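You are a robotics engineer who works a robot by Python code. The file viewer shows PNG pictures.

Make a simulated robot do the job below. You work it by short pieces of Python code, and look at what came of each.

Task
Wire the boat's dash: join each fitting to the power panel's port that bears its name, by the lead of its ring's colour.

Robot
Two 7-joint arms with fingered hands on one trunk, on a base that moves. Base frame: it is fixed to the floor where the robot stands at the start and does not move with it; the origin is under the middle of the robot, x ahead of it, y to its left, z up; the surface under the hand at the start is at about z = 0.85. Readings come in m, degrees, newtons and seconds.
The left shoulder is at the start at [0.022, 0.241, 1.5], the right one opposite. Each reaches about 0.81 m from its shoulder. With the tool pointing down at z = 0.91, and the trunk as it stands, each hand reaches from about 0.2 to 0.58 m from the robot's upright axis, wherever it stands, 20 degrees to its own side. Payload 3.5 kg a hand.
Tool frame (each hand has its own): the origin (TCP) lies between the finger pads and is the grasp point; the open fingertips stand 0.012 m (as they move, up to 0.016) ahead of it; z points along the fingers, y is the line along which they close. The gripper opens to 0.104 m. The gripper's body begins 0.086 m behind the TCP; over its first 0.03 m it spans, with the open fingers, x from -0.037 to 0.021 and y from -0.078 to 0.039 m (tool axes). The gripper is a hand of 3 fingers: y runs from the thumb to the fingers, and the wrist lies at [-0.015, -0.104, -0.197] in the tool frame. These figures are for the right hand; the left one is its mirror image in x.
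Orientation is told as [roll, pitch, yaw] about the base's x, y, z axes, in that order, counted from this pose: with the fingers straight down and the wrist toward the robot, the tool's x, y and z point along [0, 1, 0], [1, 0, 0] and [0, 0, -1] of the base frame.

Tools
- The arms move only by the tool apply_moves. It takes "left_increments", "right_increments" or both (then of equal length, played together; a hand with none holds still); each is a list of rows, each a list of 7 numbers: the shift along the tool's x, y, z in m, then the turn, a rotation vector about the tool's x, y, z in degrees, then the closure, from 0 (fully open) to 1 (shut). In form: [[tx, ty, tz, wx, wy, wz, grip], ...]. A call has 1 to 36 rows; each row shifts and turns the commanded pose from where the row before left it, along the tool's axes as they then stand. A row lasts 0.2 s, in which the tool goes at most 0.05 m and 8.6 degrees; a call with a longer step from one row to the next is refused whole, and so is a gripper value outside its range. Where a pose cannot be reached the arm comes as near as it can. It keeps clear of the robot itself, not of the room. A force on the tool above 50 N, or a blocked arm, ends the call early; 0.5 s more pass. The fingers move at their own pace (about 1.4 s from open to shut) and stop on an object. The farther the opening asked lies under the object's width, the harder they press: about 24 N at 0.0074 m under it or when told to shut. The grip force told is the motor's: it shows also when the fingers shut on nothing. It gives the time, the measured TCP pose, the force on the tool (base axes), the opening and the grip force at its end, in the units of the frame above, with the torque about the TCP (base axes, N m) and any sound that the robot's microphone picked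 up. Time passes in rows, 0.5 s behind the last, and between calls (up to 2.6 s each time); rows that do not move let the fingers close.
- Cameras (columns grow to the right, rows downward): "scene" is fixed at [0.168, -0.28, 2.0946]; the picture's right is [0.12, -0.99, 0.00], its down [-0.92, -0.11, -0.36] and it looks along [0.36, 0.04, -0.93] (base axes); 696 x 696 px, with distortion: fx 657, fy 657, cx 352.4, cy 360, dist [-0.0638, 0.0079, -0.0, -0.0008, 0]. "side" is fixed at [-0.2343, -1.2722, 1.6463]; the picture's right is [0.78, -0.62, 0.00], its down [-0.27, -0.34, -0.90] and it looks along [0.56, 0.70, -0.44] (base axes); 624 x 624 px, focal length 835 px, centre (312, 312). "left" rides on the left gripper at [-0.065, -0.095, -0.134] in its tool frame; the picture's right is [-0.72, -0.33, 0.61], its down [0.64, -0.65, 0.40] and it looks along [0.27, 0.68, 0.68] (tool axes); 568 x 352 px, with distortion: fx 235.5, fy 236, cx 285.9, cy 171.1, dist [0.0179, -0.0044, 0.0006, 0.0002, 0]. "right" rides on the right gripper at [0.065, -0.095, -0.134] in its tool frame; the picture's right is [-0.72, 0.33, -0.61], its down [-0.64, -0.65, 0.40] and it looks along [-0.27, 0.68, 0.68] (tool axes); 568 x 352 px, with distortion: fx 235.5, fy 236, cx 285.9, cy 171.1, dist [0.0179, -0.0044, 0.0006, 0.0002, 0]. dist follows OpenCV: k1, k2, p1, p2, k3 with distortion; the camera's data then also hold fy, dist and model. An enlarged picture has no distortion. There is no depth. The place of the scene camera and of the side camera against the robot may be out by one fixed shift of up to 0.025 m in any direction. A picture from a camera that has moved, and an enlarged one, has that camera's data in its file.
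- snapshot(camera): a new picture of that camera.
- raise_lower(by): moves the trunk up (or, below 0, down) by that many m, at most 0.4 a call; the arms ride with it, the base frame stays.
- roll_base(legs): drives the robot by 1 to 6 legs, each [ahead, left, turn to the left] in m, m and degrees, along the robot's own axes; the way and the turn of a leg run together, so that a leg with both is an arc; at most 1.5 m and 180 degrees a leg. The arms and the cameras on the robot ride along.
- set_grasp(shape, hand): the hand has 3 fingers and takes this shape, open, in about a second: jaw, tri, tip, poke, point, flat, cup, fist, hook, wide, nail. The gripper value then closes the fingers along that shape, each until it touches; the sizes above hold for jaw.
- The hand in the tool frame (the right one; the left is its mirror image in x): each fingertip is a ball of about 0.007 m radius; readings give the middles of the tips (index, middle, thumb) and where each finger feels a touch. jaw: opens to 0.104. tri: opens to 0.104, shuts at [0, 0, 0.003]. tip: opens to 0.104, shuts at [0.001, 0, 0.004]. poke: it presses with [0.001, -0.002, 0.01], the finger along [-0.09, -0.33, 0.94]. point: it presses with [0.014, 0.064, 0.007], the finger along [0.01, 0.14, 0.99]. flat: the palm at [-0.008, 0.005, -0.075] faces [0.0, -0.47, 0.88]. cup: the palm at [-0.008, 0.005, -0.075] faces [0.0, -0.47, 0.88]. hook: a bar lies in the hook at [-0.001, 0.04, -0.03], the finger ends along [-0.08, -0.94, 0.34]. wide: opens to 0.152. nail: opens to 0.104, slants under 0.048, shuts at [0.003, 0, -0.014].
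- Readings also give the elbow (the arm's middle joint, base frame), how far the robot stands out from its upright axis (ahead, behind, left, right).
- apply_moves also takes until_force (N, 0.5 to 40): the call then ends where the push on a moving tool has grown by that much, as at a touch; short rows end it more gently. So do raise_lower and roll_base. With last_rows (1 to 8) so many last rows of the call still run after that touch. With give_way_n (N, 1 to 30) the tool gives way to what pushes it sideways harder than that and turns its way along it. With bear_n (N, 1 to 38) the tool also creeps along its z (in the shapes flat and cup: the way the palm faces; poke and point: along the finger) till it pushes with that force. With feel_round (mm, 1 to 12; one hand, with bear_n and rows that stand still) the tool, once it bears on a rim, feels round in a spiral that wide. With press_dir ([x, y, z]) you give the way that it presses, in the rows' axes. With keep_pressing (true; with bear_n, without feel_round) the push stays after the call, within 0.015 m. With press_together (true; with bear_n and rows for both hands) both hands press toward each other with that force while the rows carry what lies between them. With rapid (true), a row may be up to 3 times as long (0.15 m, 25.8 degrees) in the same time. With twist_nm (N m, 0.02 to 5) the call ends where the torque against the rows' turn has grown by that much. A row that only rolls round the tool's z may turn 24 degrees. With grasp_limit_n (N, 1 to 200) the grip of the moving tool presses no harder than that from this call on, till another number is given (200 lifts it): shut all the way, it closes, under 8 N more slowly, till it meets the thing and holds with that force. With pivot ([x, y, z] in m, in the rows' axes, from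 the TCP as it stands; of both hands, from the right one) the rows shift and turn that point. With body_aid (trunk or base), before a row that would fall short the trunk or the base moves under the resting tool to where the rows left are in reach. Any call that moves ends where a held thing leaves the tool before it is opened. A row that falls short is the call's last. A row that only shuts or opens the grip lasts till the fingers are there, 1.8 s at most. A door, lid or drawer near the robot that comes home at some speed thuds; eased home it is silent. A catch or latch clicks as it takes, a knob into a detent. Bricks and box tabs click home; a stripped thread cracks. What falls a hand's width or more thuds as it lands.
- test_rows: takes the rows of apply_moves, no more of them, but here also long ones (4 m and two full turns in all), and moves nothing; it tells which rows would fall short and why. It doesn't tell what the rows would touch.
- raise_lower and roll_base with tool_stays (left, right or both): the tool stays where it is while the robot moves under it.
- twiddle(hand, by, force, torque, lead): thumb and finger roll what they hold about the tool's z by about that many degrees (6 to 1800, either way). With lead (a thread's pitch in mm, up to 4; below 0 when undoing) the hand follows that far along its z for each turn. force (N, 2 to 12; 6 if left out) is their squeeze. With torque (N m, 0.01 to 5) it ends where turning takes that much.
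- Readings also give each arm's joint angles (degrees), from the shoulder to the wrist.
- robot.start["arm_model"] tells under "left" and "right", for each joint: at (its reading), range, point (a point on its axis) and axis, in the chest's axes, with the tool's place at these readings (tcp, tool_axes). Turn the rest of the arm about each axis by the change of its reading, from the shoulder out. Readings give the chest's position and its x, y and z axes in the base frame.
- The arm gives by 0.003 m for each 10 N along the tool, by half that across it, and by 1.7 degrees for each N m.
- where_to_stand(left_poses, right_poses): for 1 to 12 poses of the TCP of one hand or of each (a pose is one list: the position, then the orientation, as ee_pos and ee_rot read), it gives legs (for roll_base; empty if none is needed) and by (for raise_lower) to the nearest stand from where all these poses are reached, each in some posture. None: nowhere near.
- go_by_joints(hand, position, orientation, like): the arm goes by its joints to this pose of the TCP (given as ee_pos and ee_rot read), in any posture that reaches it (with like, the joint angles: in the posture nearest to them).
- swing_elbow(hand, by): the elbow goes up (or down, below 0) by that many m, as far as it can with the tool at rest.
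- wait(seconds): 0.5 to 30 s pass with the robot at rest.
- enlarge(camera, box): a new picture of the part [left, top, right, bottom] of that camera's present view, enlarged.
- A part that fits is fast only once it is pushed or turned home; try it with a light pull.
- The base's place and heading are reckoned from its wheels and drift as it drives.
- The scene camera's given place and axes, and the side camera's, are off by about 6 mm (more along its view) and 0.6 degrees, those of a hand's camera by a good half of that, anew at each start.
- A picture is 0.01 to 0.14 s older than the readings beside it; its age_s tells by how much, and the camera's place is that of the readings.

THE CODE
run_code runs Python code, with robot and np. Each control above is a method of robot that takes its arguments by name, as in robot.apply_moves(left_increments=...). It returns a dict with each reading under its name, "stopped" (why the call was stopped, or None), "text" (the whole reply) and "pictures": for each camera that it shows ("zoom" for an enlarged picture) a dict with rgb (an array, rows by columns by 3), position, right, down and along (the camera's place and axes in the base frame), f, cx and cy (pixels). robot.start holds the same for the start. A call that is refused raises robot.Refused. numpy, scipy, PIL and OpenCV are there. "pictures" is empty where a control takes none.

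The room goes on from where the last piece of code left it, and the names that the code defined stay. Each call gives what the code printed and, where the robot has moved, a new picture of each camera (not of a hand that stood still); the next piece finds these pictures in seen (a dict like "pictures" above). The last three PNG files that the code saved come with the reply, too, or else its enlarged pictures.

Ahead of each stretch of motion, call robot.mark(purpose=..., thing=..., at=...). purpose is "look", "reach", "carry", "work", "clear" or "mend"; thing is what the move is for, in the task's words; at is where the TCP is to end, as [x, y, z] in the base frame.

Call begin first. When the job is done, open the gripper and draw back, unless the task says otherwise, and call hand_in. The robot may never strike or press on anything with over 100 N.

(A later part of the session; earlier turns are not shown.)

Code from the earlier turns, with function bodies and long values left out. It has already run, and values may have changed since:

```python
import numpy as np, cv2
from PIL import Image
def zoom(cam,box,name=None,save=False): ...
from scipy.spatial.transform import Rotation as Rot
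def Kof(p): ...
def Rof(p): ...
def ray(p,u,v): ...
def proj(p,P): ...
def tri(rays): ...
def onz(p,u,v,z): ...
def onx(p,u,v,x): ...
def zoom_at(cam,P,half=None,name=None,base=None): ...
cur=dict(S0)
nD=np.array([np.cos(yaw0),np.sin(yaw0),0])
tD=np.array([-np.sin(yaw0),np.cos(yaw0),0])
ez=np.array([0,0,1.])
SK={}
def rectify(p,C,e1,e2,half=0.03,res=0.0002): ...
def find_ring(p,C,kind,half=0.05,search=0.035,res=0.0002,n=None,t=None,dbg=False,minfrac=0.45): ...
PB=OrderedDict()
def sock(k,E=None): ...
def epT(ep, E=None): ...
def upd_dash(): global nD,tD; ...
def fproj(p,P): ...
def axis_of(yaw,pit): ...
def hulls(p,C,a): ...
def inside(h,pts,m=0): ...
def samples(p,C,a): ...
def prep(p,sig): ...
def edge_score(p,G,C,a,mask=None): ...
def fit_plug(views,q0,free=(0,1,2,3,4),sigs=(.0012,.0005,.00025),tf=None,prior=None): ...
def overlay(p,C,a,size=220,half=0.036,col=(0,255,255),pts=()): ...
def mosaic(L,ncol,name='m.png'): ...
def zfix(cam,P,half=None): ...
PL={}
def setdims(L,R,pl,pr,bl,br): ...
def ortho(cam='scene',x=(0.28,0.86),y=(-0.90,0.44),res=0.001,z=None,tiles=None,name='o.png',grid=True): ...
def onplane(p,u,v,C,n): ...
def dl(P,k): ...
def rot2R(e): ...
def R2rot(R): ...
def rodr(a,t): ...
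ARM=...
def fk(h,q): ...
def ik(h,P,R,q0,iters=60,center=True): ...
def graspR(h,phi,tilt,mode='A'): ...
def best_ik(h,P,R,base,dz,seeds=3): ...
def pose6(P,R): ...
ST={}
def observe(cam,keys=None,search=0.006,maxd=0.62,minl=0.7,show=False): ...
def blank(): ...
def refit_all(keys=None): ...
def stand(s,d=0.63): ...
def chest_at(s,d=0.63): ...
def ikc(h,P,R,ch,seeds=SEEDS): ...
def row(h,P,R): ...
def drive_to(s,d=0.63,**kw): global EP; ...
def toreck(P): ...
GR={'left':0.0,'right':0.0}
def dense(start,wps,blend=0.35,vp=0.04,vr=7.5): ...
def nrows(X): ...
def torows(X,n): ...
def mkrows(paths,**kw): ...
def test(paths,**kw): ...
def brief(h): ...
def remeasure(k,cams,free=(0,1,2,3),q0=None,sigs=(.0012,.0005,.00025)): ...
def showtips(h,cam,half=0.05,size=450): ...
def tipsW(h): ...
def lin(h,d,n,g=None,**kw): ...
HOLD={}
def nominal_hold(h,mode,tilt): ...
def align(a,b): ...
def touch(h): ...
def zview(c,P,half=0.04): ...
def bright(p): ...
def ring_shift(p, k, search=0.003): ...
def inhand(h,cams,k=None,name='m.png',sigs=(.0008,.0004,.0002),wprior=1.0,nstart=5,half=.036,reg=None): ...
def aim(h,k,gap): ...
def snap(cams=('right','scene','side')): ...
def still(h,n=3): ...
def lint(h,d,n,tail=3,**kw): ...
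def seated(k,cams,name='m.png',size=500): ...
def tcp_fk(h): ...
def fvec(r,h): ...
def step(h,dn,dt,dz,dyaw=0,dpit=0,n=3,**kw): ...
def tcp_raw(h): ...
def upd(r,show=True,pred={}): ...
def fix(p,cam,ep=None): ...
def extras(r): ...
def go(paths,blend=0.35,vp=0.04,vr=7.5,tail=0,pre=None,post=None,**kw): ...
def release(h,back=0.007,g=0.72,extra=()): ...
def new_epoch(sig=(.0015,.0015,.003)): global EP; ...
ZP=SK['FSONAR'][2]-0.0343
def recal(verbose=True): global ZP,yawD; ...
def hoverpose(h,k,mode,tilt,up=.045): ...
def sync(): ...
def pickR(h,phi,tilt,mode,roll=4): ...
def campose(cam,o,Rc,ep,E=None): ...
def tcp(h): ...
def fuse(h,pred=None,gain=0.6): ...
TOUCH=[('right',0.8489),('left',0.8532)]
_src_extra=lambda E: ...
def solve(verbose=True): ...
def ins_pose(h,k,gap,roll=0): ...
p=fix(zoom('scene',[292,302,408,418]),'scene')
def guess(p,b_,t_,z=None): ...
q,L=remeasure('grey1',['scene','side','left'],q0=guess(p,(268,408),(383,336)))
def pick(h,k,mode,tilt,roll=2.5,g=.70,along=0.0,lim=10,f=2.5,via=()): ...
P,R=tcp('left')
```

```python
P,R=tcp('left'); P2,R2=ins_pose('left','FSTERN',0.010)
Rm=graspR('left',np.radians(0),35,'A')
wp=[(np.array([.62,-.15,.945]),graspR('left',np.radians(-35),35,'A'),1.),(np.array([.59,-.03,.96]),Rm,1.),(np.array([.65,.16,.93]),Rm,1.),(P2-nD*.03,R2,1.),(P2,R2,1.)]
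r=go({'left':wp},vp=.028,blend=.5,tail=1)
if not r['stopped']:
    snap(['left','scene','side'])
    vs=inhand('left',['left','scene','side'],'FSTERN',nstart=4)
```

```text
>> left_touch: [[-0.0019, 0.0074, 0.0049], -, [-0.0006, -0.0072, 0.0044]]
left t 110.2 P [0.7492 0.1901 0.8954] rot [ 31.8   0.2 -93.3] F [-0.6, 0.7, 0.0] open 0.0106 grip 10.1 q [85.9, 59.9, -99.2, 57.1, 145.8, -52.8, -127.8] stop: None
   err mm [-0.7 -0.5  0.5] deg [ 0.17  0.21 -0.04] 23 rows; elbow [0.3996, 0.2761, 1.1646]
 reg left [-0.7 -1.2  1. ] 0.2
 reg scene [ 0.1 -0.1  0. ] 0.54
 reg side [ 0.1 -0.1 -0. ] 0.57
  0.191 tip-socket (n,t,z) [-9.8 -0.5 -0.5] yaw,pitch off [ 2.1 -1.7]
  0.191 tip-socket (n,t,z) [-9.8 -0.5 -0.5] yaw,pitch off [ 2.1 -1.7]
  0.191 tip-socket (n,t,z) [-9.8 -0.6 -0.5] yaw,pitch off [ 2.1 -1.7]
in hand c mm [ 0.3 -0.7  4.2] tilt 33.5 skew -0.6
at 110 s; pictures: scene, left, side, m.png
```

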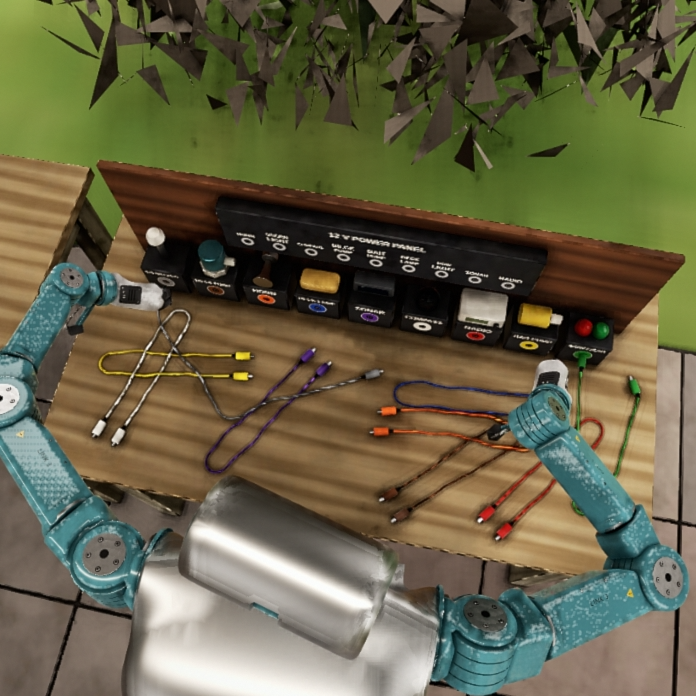

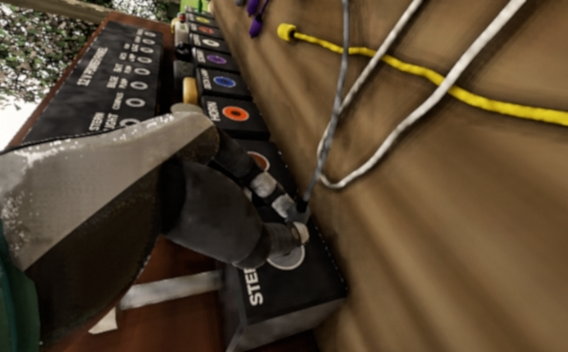

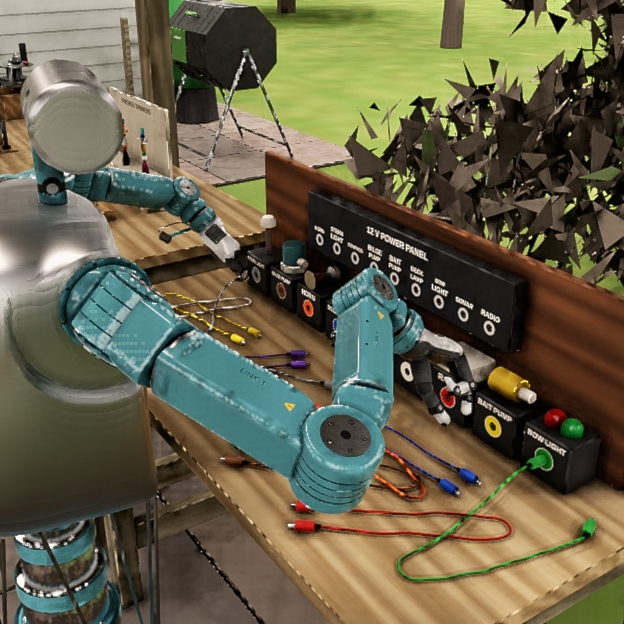

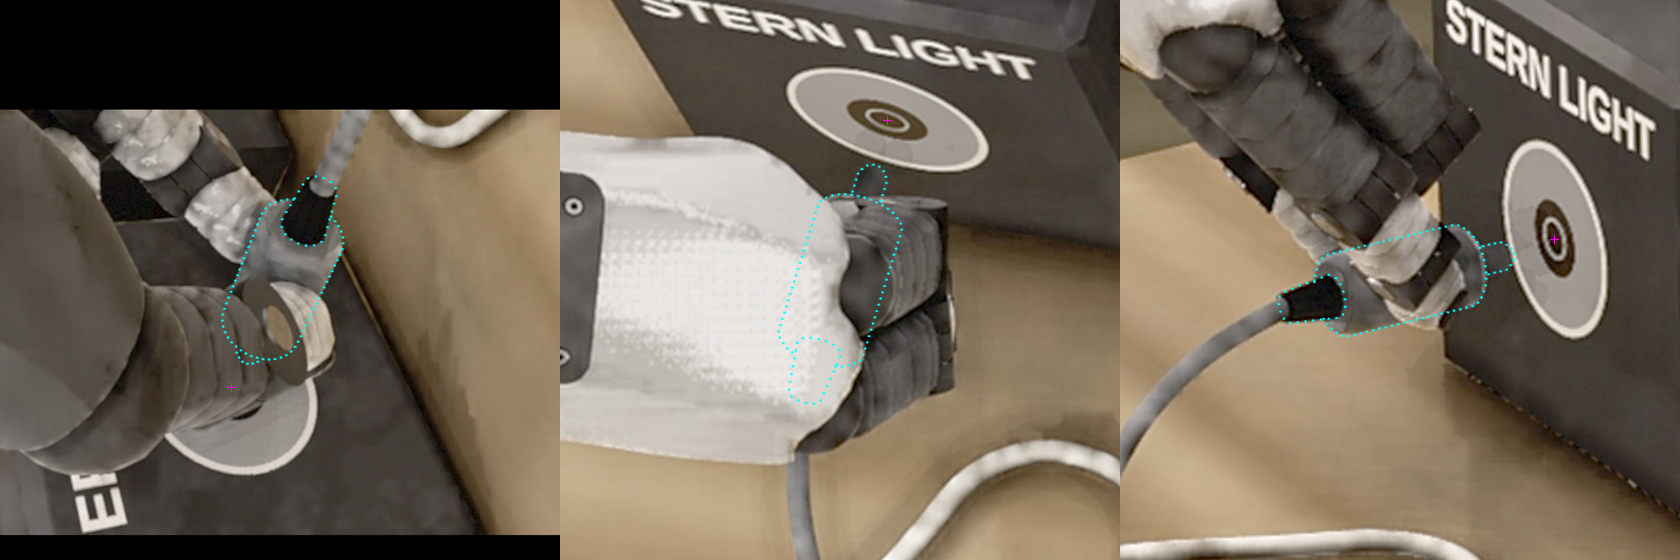

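```python
KCUR='FSTERN'
def report(h,r):
    P=tcp(h)[0]-SK[KCUR]; hs=[l for l in r['text'].split('\n') if l.startswith('heard')]
    print('F n,t,z',fvec(r,h) if h+'_mean force' in r else r[h+'_wrist_force'],'T',r[h+'_torque'],'TCP',np.round(np.array([P@nD,P@tD,P[2]])*1000,1),'rot',ST[h+'_ee_rot'],'grip',ST[h+'_grip_force'],r.get(h+'_touch'),r['stopped'],hs)
    return bool(hs)
def step(h,dn,dt,dz,dyaw=0,dpit=0,n=3,**kw):
    P,R=tcp(h); d=(nD*dn+tD*dt+ez*dz)*1e-3; w=ez*dyaw-tD*dpit
    rows=[[*map(float,R.T@d/n),*map(float,R.T@w/n),GR[h]]]*n+[[0,0,0,0,0,0,GR[h]]]*2
    r=upd(robot.apply_moves(**{h+'_increments':rows},**kw),False); report(h,r); return r
Pa,Ra=aim('left','FSTERN',0.003); Pb,Rb=aim('left','FSTERN',-0.005)
robot.mark(purpose='work',thing='grey plug into stern light',at=toreck(Pb+nD*.004))
r=go({'left':[(Pa,Ra,1.),(Pb,Rb,1.)]},vp=.003,vr=1.5,blend=.15,tail=2);report('left',r)
snap(['left','scene','side'])
vs=inhand('left',['left','scene','side'],'FSTERN',nstart=3)
```

```text
>> stopped in row 6 (left hand): the held thing left the tool; the commanded pose is now the measured one
left t 111.8 P [0.7616 0.1908 0.8958] rot [ 33.9   0.2 -95.5] F [0.7, 0.3, -0.7] open 0.0001 grip 3.9 q [80.2, 56.9, -88.4, 50.4, 141.3, -57.7, -130.8] stop: stopped in row 6 (left hand): the held thing left the tool; the commanded pose is now the measured one
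   err mm [-2.3  0.5  0.7] deg [-0.03 -0.4  -0.1 ] 8 rows; elbow [0.4111, 0.2675, 1.1478]
F n,t,z [0.7, 0.3, -0.7] T [-0.03, 0.03, -0.02] TCP [-22.9  -0.5   4. ] rot [33.9, 0.2, -95.5] grip 3.9 None stopped in row 6 (left hand): the held thing left the tool; the commanded pose is now the measured one []
 reg left [-0.1 -0.2  0.3] 0.21
 reg scene [ 0.1 -0.1  0. ] 0.42
 reg side [0.  0.  0.1] 0.52
  0.073 tip-socket (n,t,z) [2.6 1.1 1.5] yaw,pitch off [3.1 4.2]
  0.070 tip-socket (n,t,z) [3.7 1.8 0.6] yaw,pitch off [ 0.9 -2.8]
  0.065 tip-socket (n,t,z) [1.3 0.7 2.1] yaw,pitch off [ 4.1 -3.6]
in hand c mm [-0.2 -0.4  5. ] tilt 29.7 skew -3.8
at 112 s; pictures: scene, left, side, m.png
```

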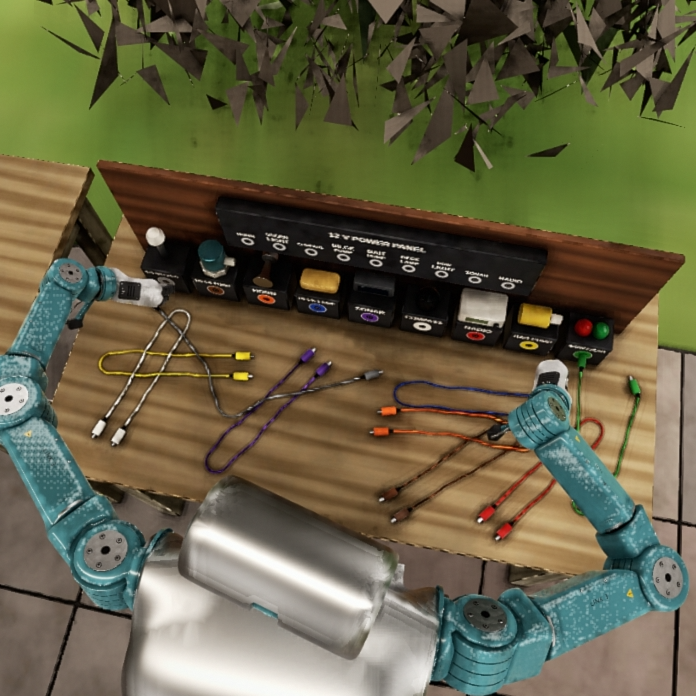

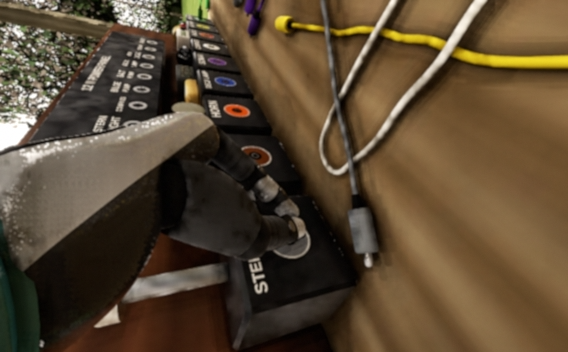

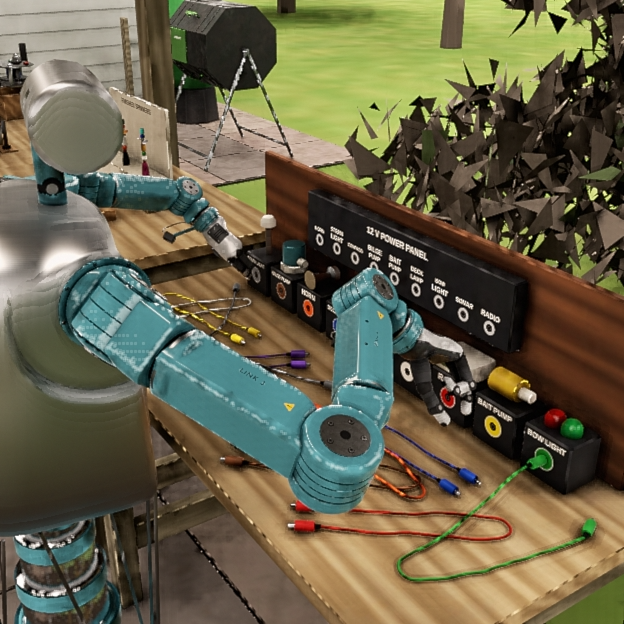

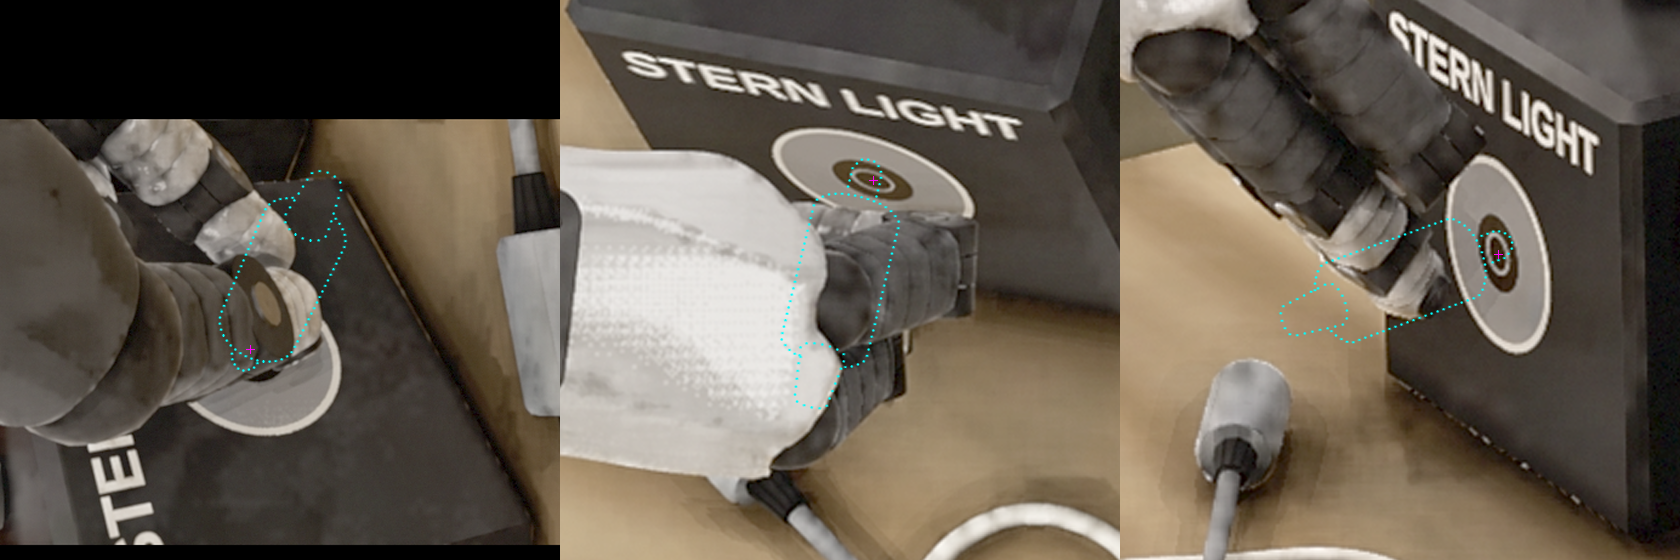

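```python
P,R=tcp('left')
robot.mark(purpose='mend',thing='grey lead',at=toreck([.74,.19,.86]))
go({'left':[(P-nD*.04+ez*.02,R,.9)]},vp=.02)
upd(robot.set_grasp(shape='nail',hand='left'),False);GR['left']=0.
print(ST['left_fingertips'],ST['left_opening'])
snap(['left','scene','side'])
p=fix(zoom('scene',[110,250,226,366]),'scene');Image.fromarray(p['rgb']).save('a.png')
ps=fix(zoom('side',[185,215,289,319]),'side');Image.fromarray(ps['rgb']).save('b.png')
```

```text
left t 113.2 P [0.7219 0.1937 0.915 ] rot [ 33.9   0.2 -95.4] F [0.0, 0.4, 0.3] open 0.0073 grip 0.2 q [80.8, 68.0, -88.3, 68.3, 138.0, -53.0, -124.6] stop: None
   err mm [ 0.2 -0.5 -0.8] deg [-0.   0.   0.1] 4 rows; elbow [0.3643, 0.3003, 1.1614]
[[-0.0004, 0.0568, 0.0027], [0.0088, -0.0041, -0.0464], [0.0005, -0.0584, 0.0016]] 0.092
at 117 s; pictures: scene, left, side, a.png, b.png
```

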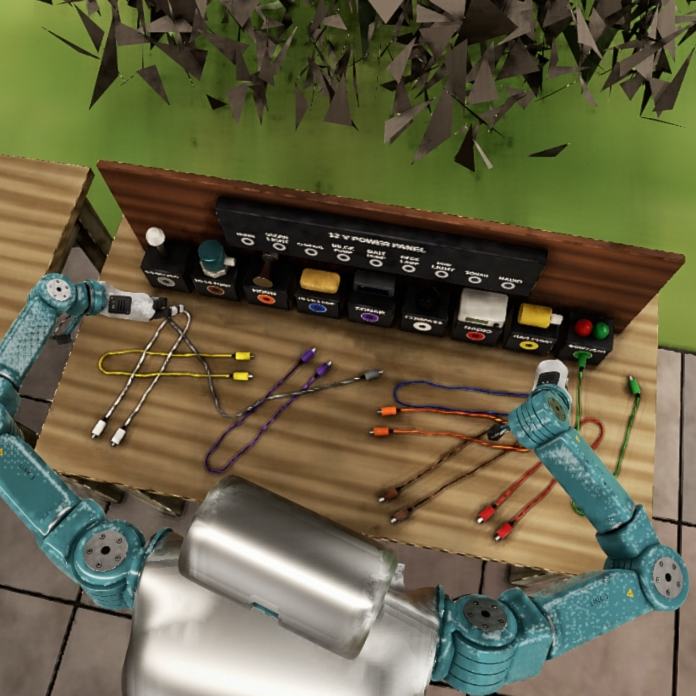

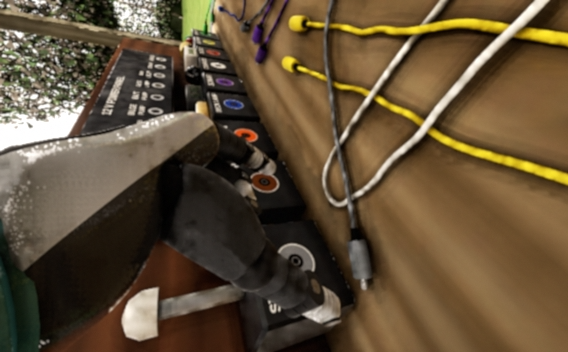

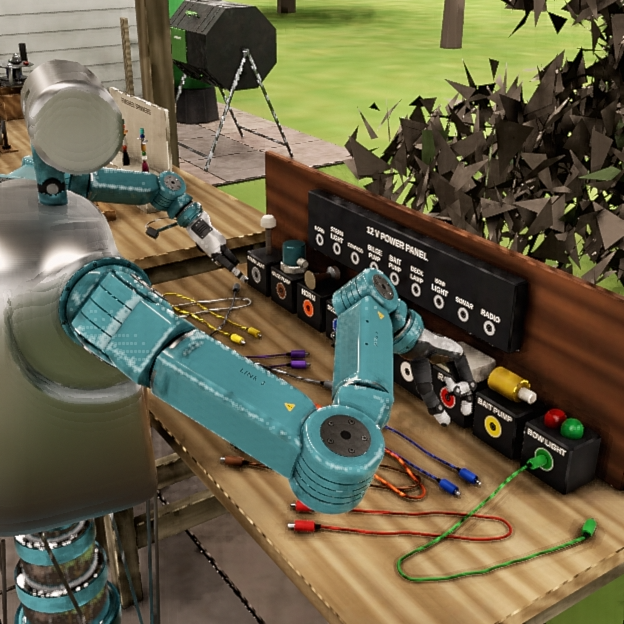

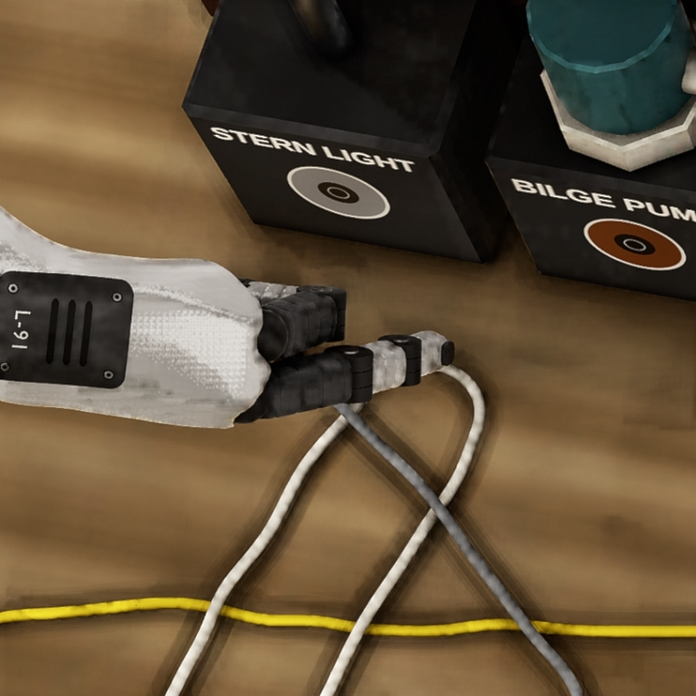

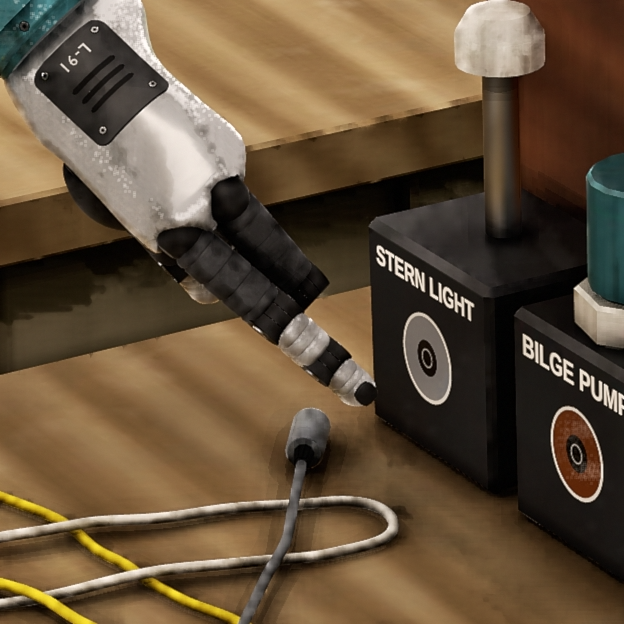

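```python
q,L=remeasure('grey1',['left','side'],q0=guess(fix(cur['left'],'left'),(355,228),(364,289)));PL['grey1']=q
mosaic(L,2,'a.png')
P,R=hoverpose('left','grey1','A',35,.022); R=pickR('left',q[3],35,'A',0)
test({'left':[(P,R,.72)]})
r=go({'left':[(P,R,.72)]},vp=.02,vr=6,tail=2)
print(r['left_fingertips'])
snap(['left','scene','side'])
mosaic([showtips('left',c,.04,500) for c in['left','scene','side']],3,'h.png')
```

```text
grey1 ['left', 'side'] [0.7495 0.2207 0.859 ] [50.6  0. ] score 0.25 moved mm [-1.3  1.2  1.5]
10 rows: every row is in reach | left fingertips at the last pose, as now bent (base frame): [[0.788, 0.175, 0.883], [0.727, 0.199, 0.929], [0.698, 0.25, 0.883]]
  >> left_mean force: [0.39, -0.05, 0.2] | right_mean force: [-0.1, 0.34, 0.11]
left t 124.3 P [0.742  0.2109 0.8815] rot [ 34.9   0.  -39.7] F [0.1, -1.0, 0.0] open 0.0292 grip 0.0 q [86.3, 68.7, -103.0, 92.4, 38.2, -29.3, 12.3] stop: None
   err mm [ 0.1 -0.5  0.5] deg [-0.08  0.06 -0.37] 14 rows; elbow [0.3655, 0.3028, 1.1682]
[[-0.0024, 0.02, -0.0142], [0.0088, -0.0041, -0.0464], [-0.0022, -0.0227, -0.0155]]
at 124 s; pictures: scene, left, side, a.png, h.png
```

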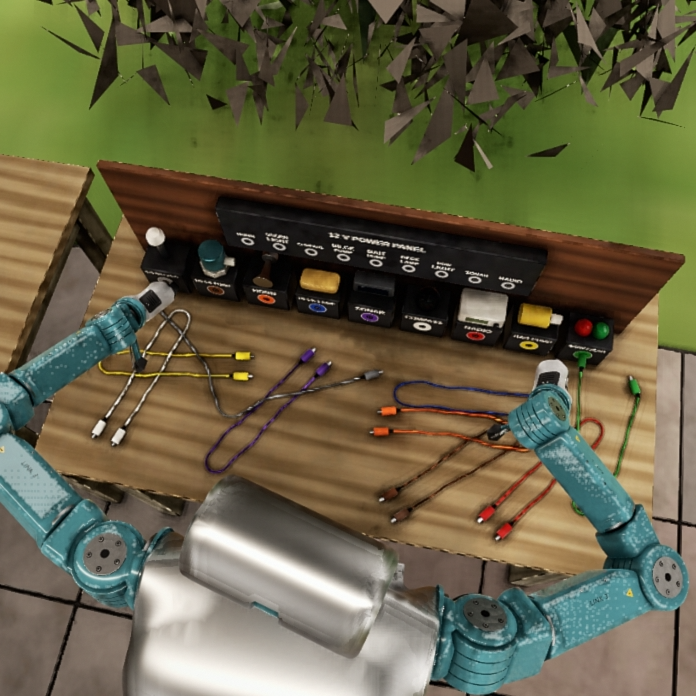

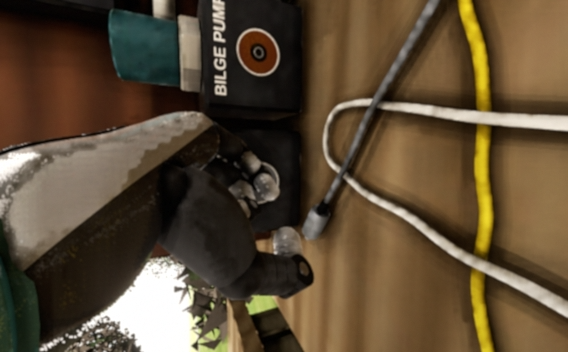

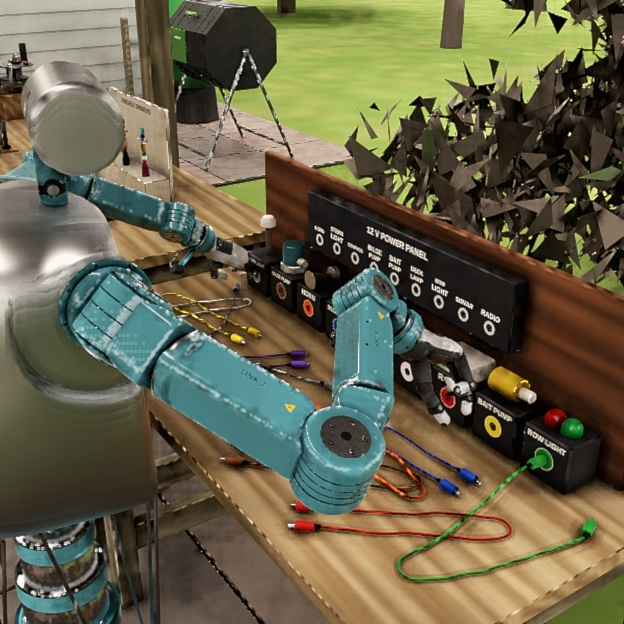

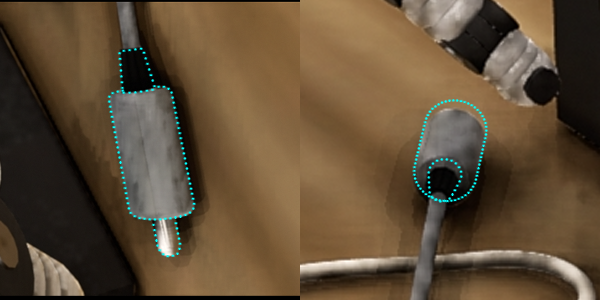

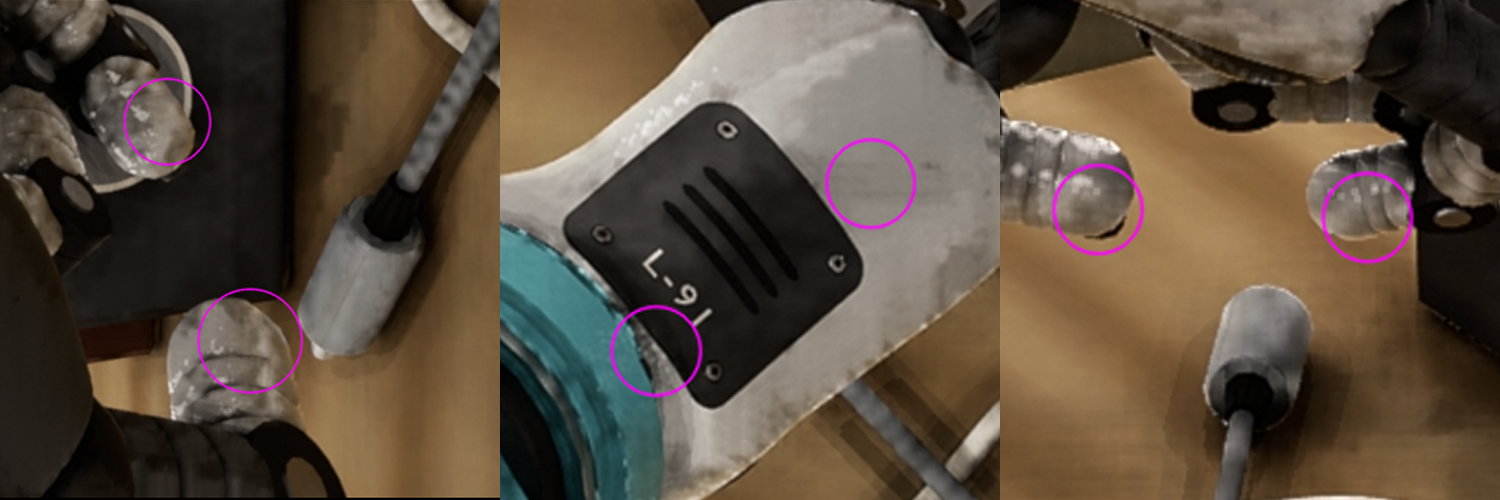

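```python
P,R=tcp('left')
go({'left':[(P-nD*.028+ez*.012,R,.72)]},vp=.02)
upd(robot.set_grasp(shape='tip',hand='left'),False);GR['left']=0.
q=PL['grey1']; P,R=tcp('left')
R=pickR('left',q[3],35,'A',2.5); G=np.r_[q[:2],ZP]-R@np.array([0,-.0015,.0035])
go({'left':[(P,R,.70),(G+ez*.022,R,.72),(G+ez*.007,R,.72)]},vp=.02,tail=1)
snap(['left','side'])
def look(h,cams,P=None,half=.025,size=600,name='h.png'):
    P=tcp(h)[0] if P is None else P
    mosaic([overlay(bright(zview(c,P,half)),P,None,size=size,half=half) for c in cams],len(cams),name)
q,L=remeasure('grey1',['left','side'],free=(0,1,2,3));mosaic(L,2,'a.png')
look('left',['left','side'],np.r_[q[:2],ZP])
```

```text
left t 125.5 P [0.7137 0.213  0.8939] rot [ 34.9   0.  -39.7] F [0.5, -0.8, 0.1] open 0.0292 grip 0.2 q [86.3, 74.2, -101.9, 100.4, 36.1, -32.1, 13.5] stop: None
   err mm [-0.3 -0.2  0.4] deg [0. 0. 0.] 4 rows; elbow [0.3391, 0.3182, 1.1733]
left t 129.2 P [0.7489 0.2182 0.8673] rot [ 34.9   2.5 -39.3] F [0.3, -0.1, -0.2] open 0.0279 grip 0.1 q [85.4, 65.5, -103.8, 87.1, 41.3, -28.9, 9.1] stop: None
   err mm [-0.6  0.1 -0. ] deg [-0.08  0.06  0.04] 11 rows; elbow [0.3783, 0.2964, 1.1621]
grey1 ['left', 'side'] [0.7489 0.2205 0.8574] [50.1  0. ] score 0.24 moved mm [-0.7 -0.2 -1.6]
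at 129 s; pictures: scene, left, side, a.png, h.png
```

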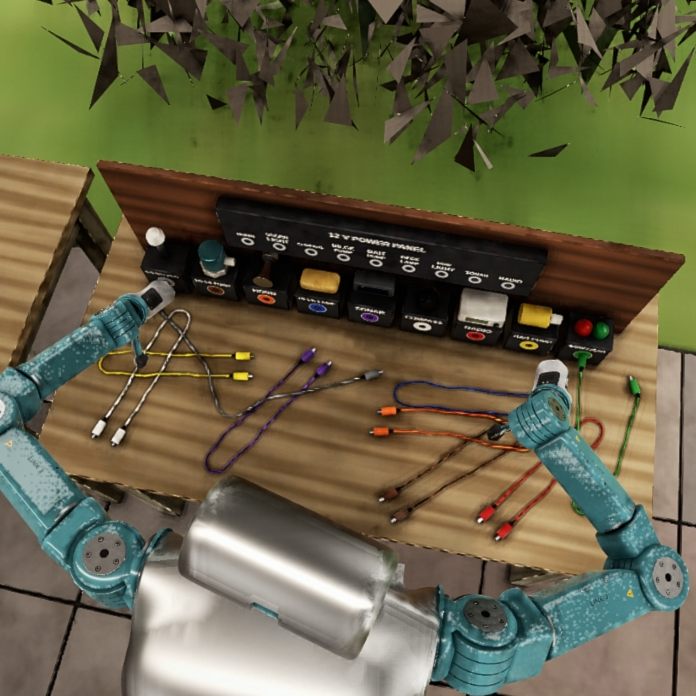

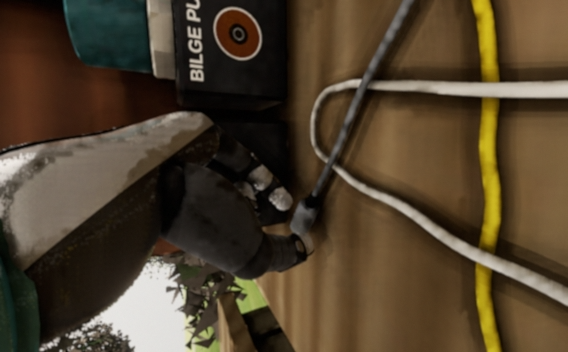

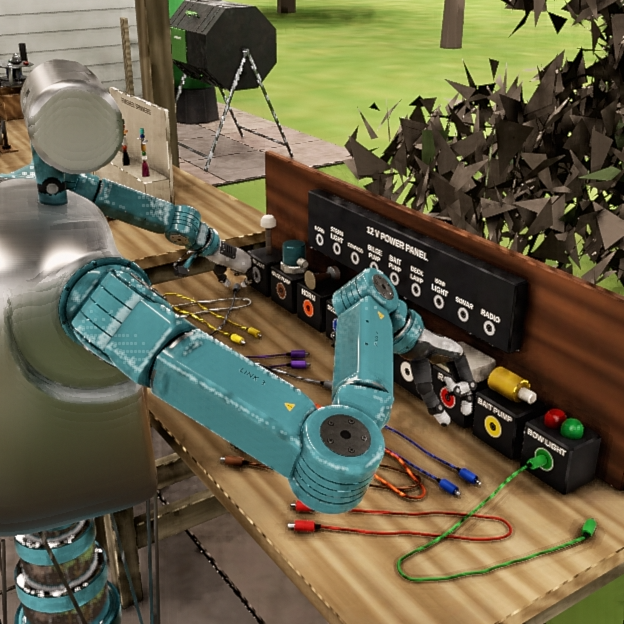

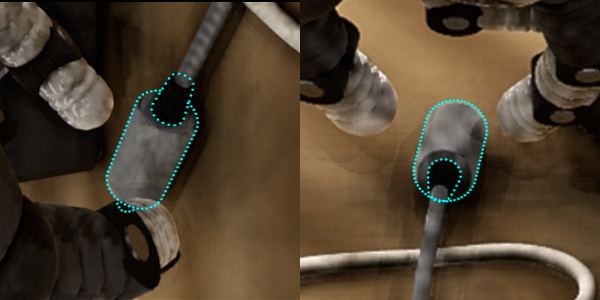

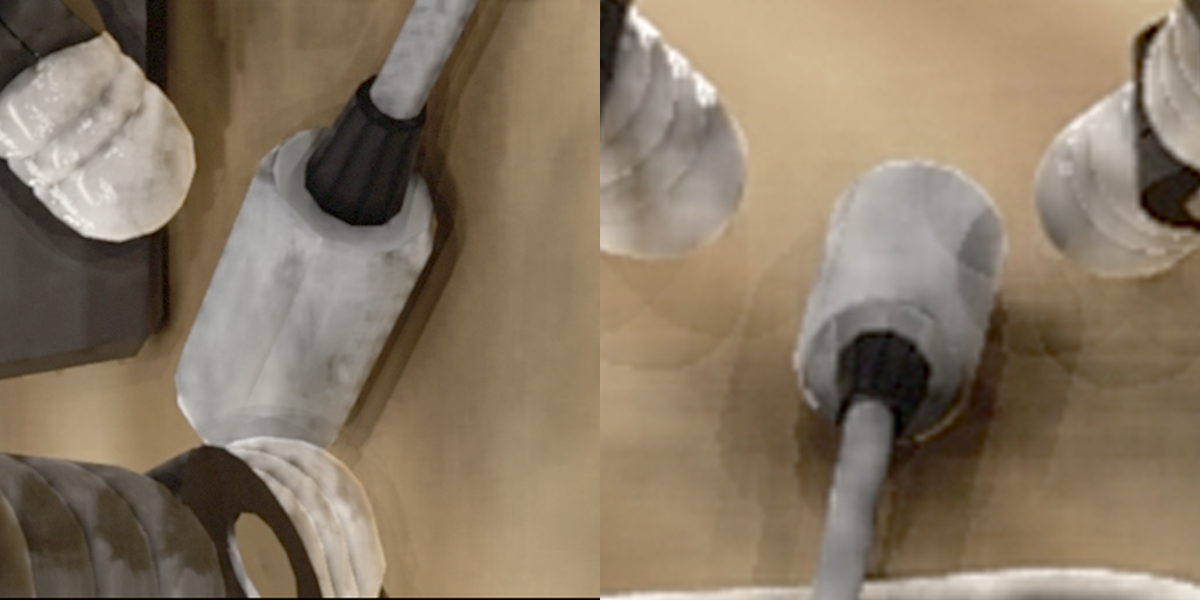

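```python
h='left';PL['grey1']=q; R=pickR(h,q[3],35,'A',0.5); G=np.r_[q[:2],ZP]-R@np.array([0,-.0015,.0035])
P,R1=tcp(h); d=G-ez*.006-P; n=9; w=np.degrees(Rot.from_matrix(R1.T@R).as_rotvec())
dh=d*[1,1,0]; dv=d*[0,0,1]
rows=[[*map(float,R1.T@(dv/n+(dh/3 if i<3 else 0))),*map(float,w/3 if i<3 else 0*w),.72] for i in range(n)]
r=upd(robot.apply_moves(left_increments=rows,until_force=3),False);extras(r);brief(h)
print('TCP over table mm',round((tcp(h)[0][2]-ZP+.0075)*1000,1),'raw z',tcp_raw(h)[0][2],tcp_fk(h)[0][2])
snap(['left','side']);look('left',['left','side'],np.r_[q[:2],ZP],half=.03)
```

```text
>> left_touch: [-, -, [-0.0033, -0.0262, 0.0116]] | stopped in row 8 (left hand): the force on the tool changed by as much as was asked; the commanded pose now lies on the row's line, as far along as the tool got
left t 131.4 P [0.7484 0.2181 0.8589] rot [ 34.9   0.5 -39.7] F [0.3, -0.4, 0.7] open 0.0301 grip 0.1 q [82.5, 65.8, -102.3, 86.5, 37.4, -25.8, 12.2] stop: stopped in row 8 (left hand): the force on the tool changed by as much as was asked; the commanded pose now lies on the row's line, as far along as the tool got
TCP over table mm 8.9 raw z 0.8615 0.8620601451214174
at 131 s; pictures: scene, left, side, h.png
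```

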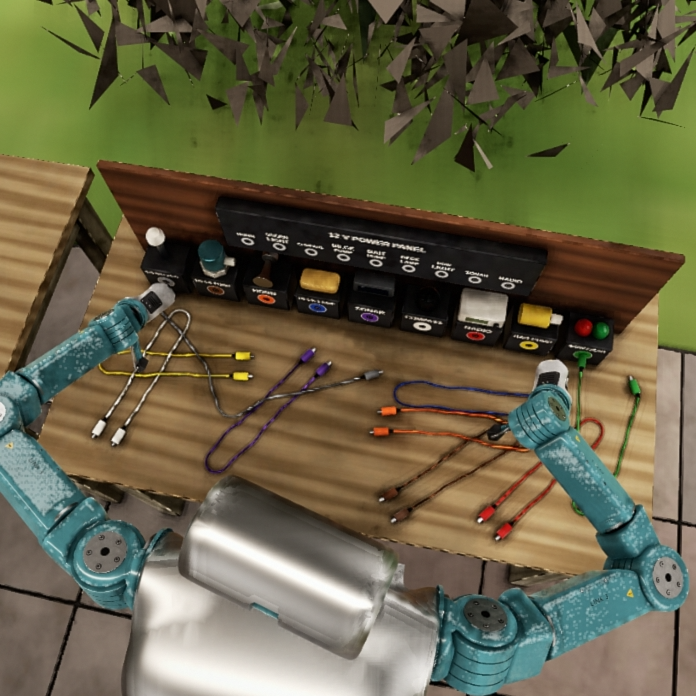

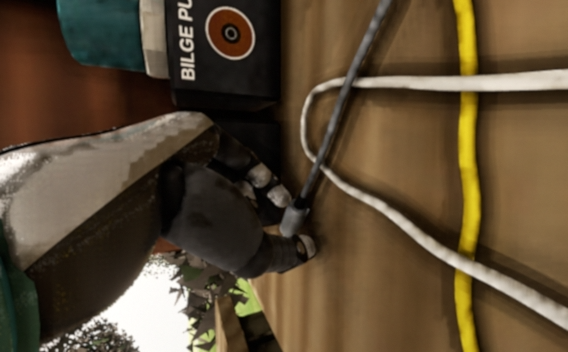

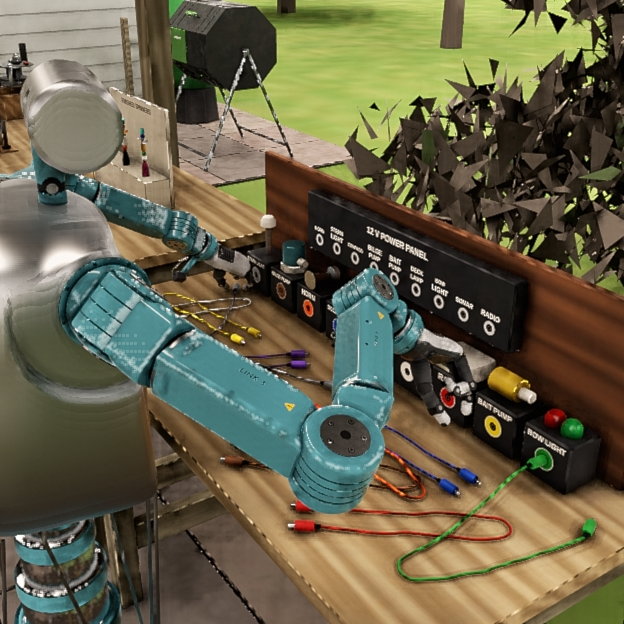

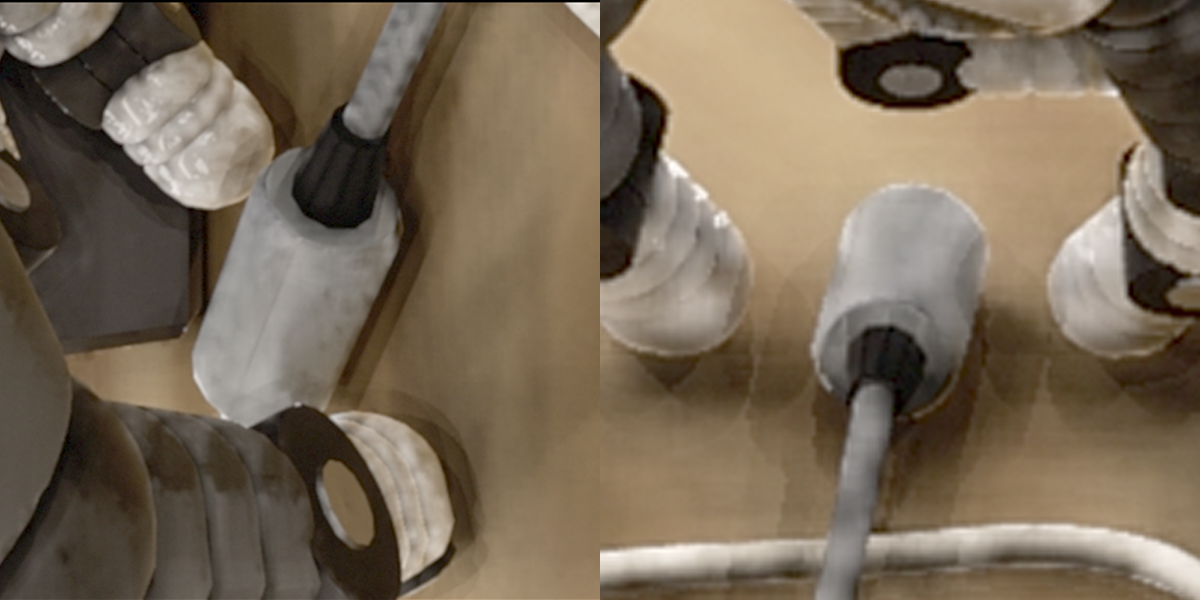

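```python
TOUCH[:]=[('right',0.8489),('left',0.8505)]
for hh in ARM: PB['b'+hh]=([0,0,0],[.0007,.0007,.0007])
observe('left',search=.008);recal()
P,R=tcp(h); d=R.T@(-ez*.0015)
r=upd(robot.apply_moves(left_increments=[[*map(float,d),0,0,0,.8]]+[[0,0,0,0,0,0,1.]]*3,grasp_limit_n=10),False);GR[h]=1.;extras(r);brief(h)
snap(['left','side']);look('left',['left','side'],np.r_[PL['grey1'][:2],ZP],half=.03)
```

```text
left {'FBILGE': (-1.5, 1.1, 18.24)}
dash [ 748.6 -241.8  891.6  -84.3] +- [0.9 0.9 0.5 1.9]
right [-1.4 -4.1 -4.  -1.5 -1.7  5.2] +- [0.8 0.8 0.9 2.1 1.9 1.6]
left [ 3.5  0.7  3.8 -2.4  3.2 -0.4] +- [0.6 0.7 0.6 1.9 1.3 1.3]
ep2 [-2.3  0.9 -0.4] +- [0.9 1.1 1.7]
bleft [ 0.2 -0.2 -0.4] +- [0.6 0.6 0.6]
bright [-0.2  0.2  0.3] +- [0.6 0.6 0.6]
s0:18:0.0 r0:17:0.9 l0:16:1.5 r0:6:1.3 l0:8:1.0 r1:3:0.7 l1:10:0.9 r1:1:0.7 r1:1:0.6 r2:1:1.3 l2:10:0.8 l2:4:1.0 l2:2:0.7 l2:1:0.8 cost 23.5
  >> left_mean force: [0.71, -0.45, 2.71] | left_touch: [[-0.002, 0.0102, 0.0067], -, [-0.0005, -0.0077, 0.0047]] | right_mean force: [-0.09, -0.27, 0.04]
left t 132.8 P [0.7485 0.2185 0.8615] rot [ 35.    0.4 -39.6] F [0.9, 1.0, 4.0] open 0.0084 grip 10.2 q [82.3, 65.7, -102.1, 86.3, 37.2, -25.7, 12.4] stop: None
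at 133 s; pictures: scene, left, side, h.png
```

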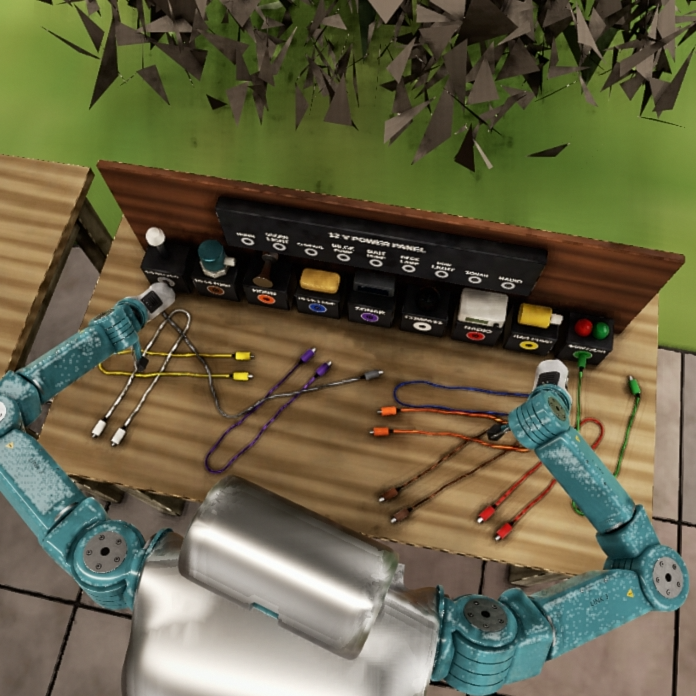

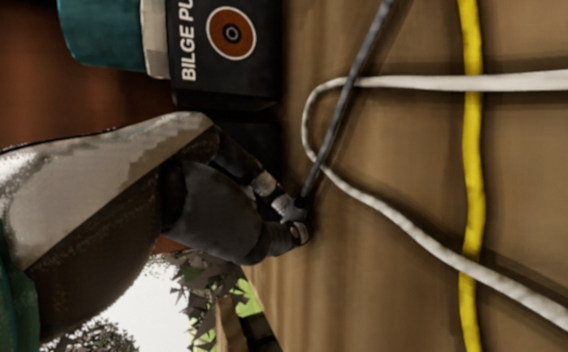

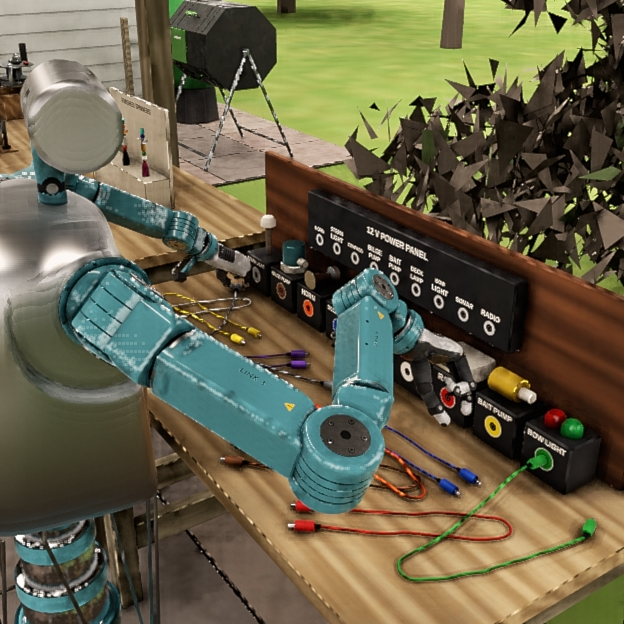

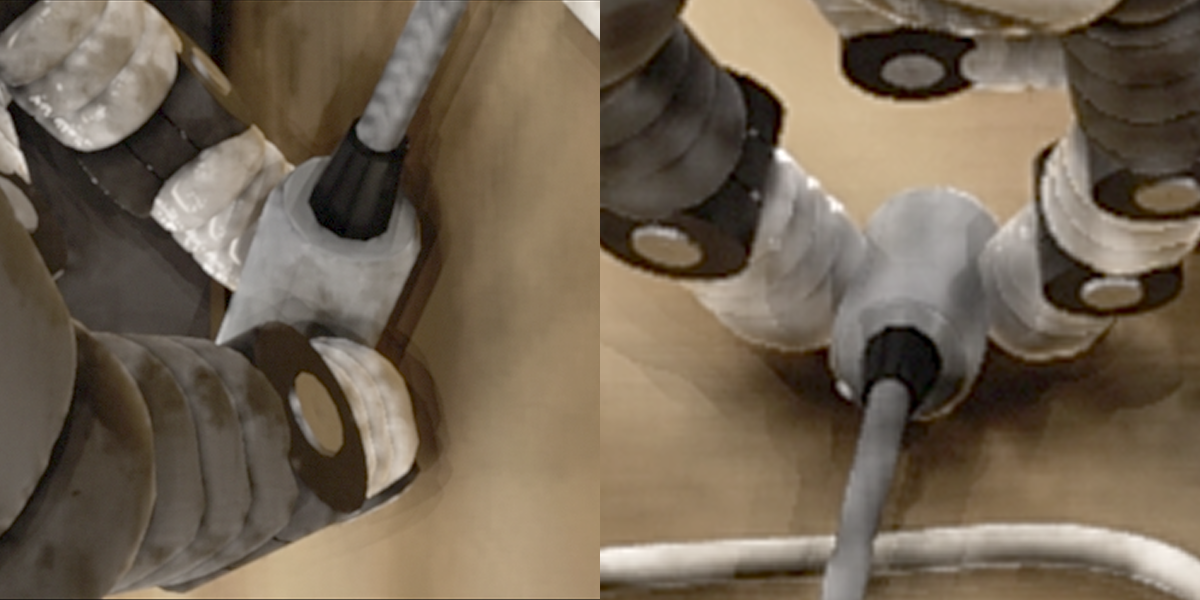

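```python
P,R=tcp(h); a=axis_of(PL['grey1'][3],0)
HOLD[h]=dict(c=R.T@(np.r_[PL['grey1'][:2],ZP]-P),a=R.T@a,mode='A',tilt=35); HOLD[h]['c'][1]=0.0
P2,R2=ins_pose(h,'FSTERN',0.008)
robot.mark(purpose='carry',thing='grey lead to stern light',at=toreck(P2))
r=go({h:[(P+ez*.02-nD*.005,R,1.),(P2,R2,1.)]},vp=.015,vr=6,tail=1)
if not r['stopped']:
    snap(['left','scene','side'])
    vs=inhand('left',['left','scene','side'],'FSTERN',nstart=4)
```

```text
>> left_touch: [[-0.0014, 0.0072, 0.0053], -, [-0.0015, -0.0069, 0.0046]]
left t 135.8 P [0.752  0.1916 0.8949] rot [ 35.1   0.  -94.7] F [-0.1, -0.1, -0.4] open 0.0074 grip 4.3 q [76.3, 59.8, -83.9, 55.5, 139.2, -54.8, -129.9] stop: None
   err mm [-0.4  0.1 -0.9] deg [-0.01 -0.1  -0.24] 14 rows; elbow [0.3959, 0.2756, 1.1401]
 reg left [ 0.  -0.2  0.4] 0.16
 reg scene [ 0.1 -0.1  0. ] 0.54
 reg side [ 0.1 -0.1 -0. ] 0.57
  0.185 tip-socket (n,t,z) [-9.6  0.5 -1.8] yaw,pitch off [0.6 1.2]
  0.185 tip-socket (n,t,z) [-9.6  0.5 -1.8] yaw,pitch off [0.7 1.2]
  0.184 tip-socket (n,t,z) [-9.5  0.7 -1.8] yaw,pitch off [1.  1.3]
in hand c mm [-2.8 -0.1  4.9] tilt 33.9 skew -0.5
at 136 s; pictures: scene, left, side, m.png
```

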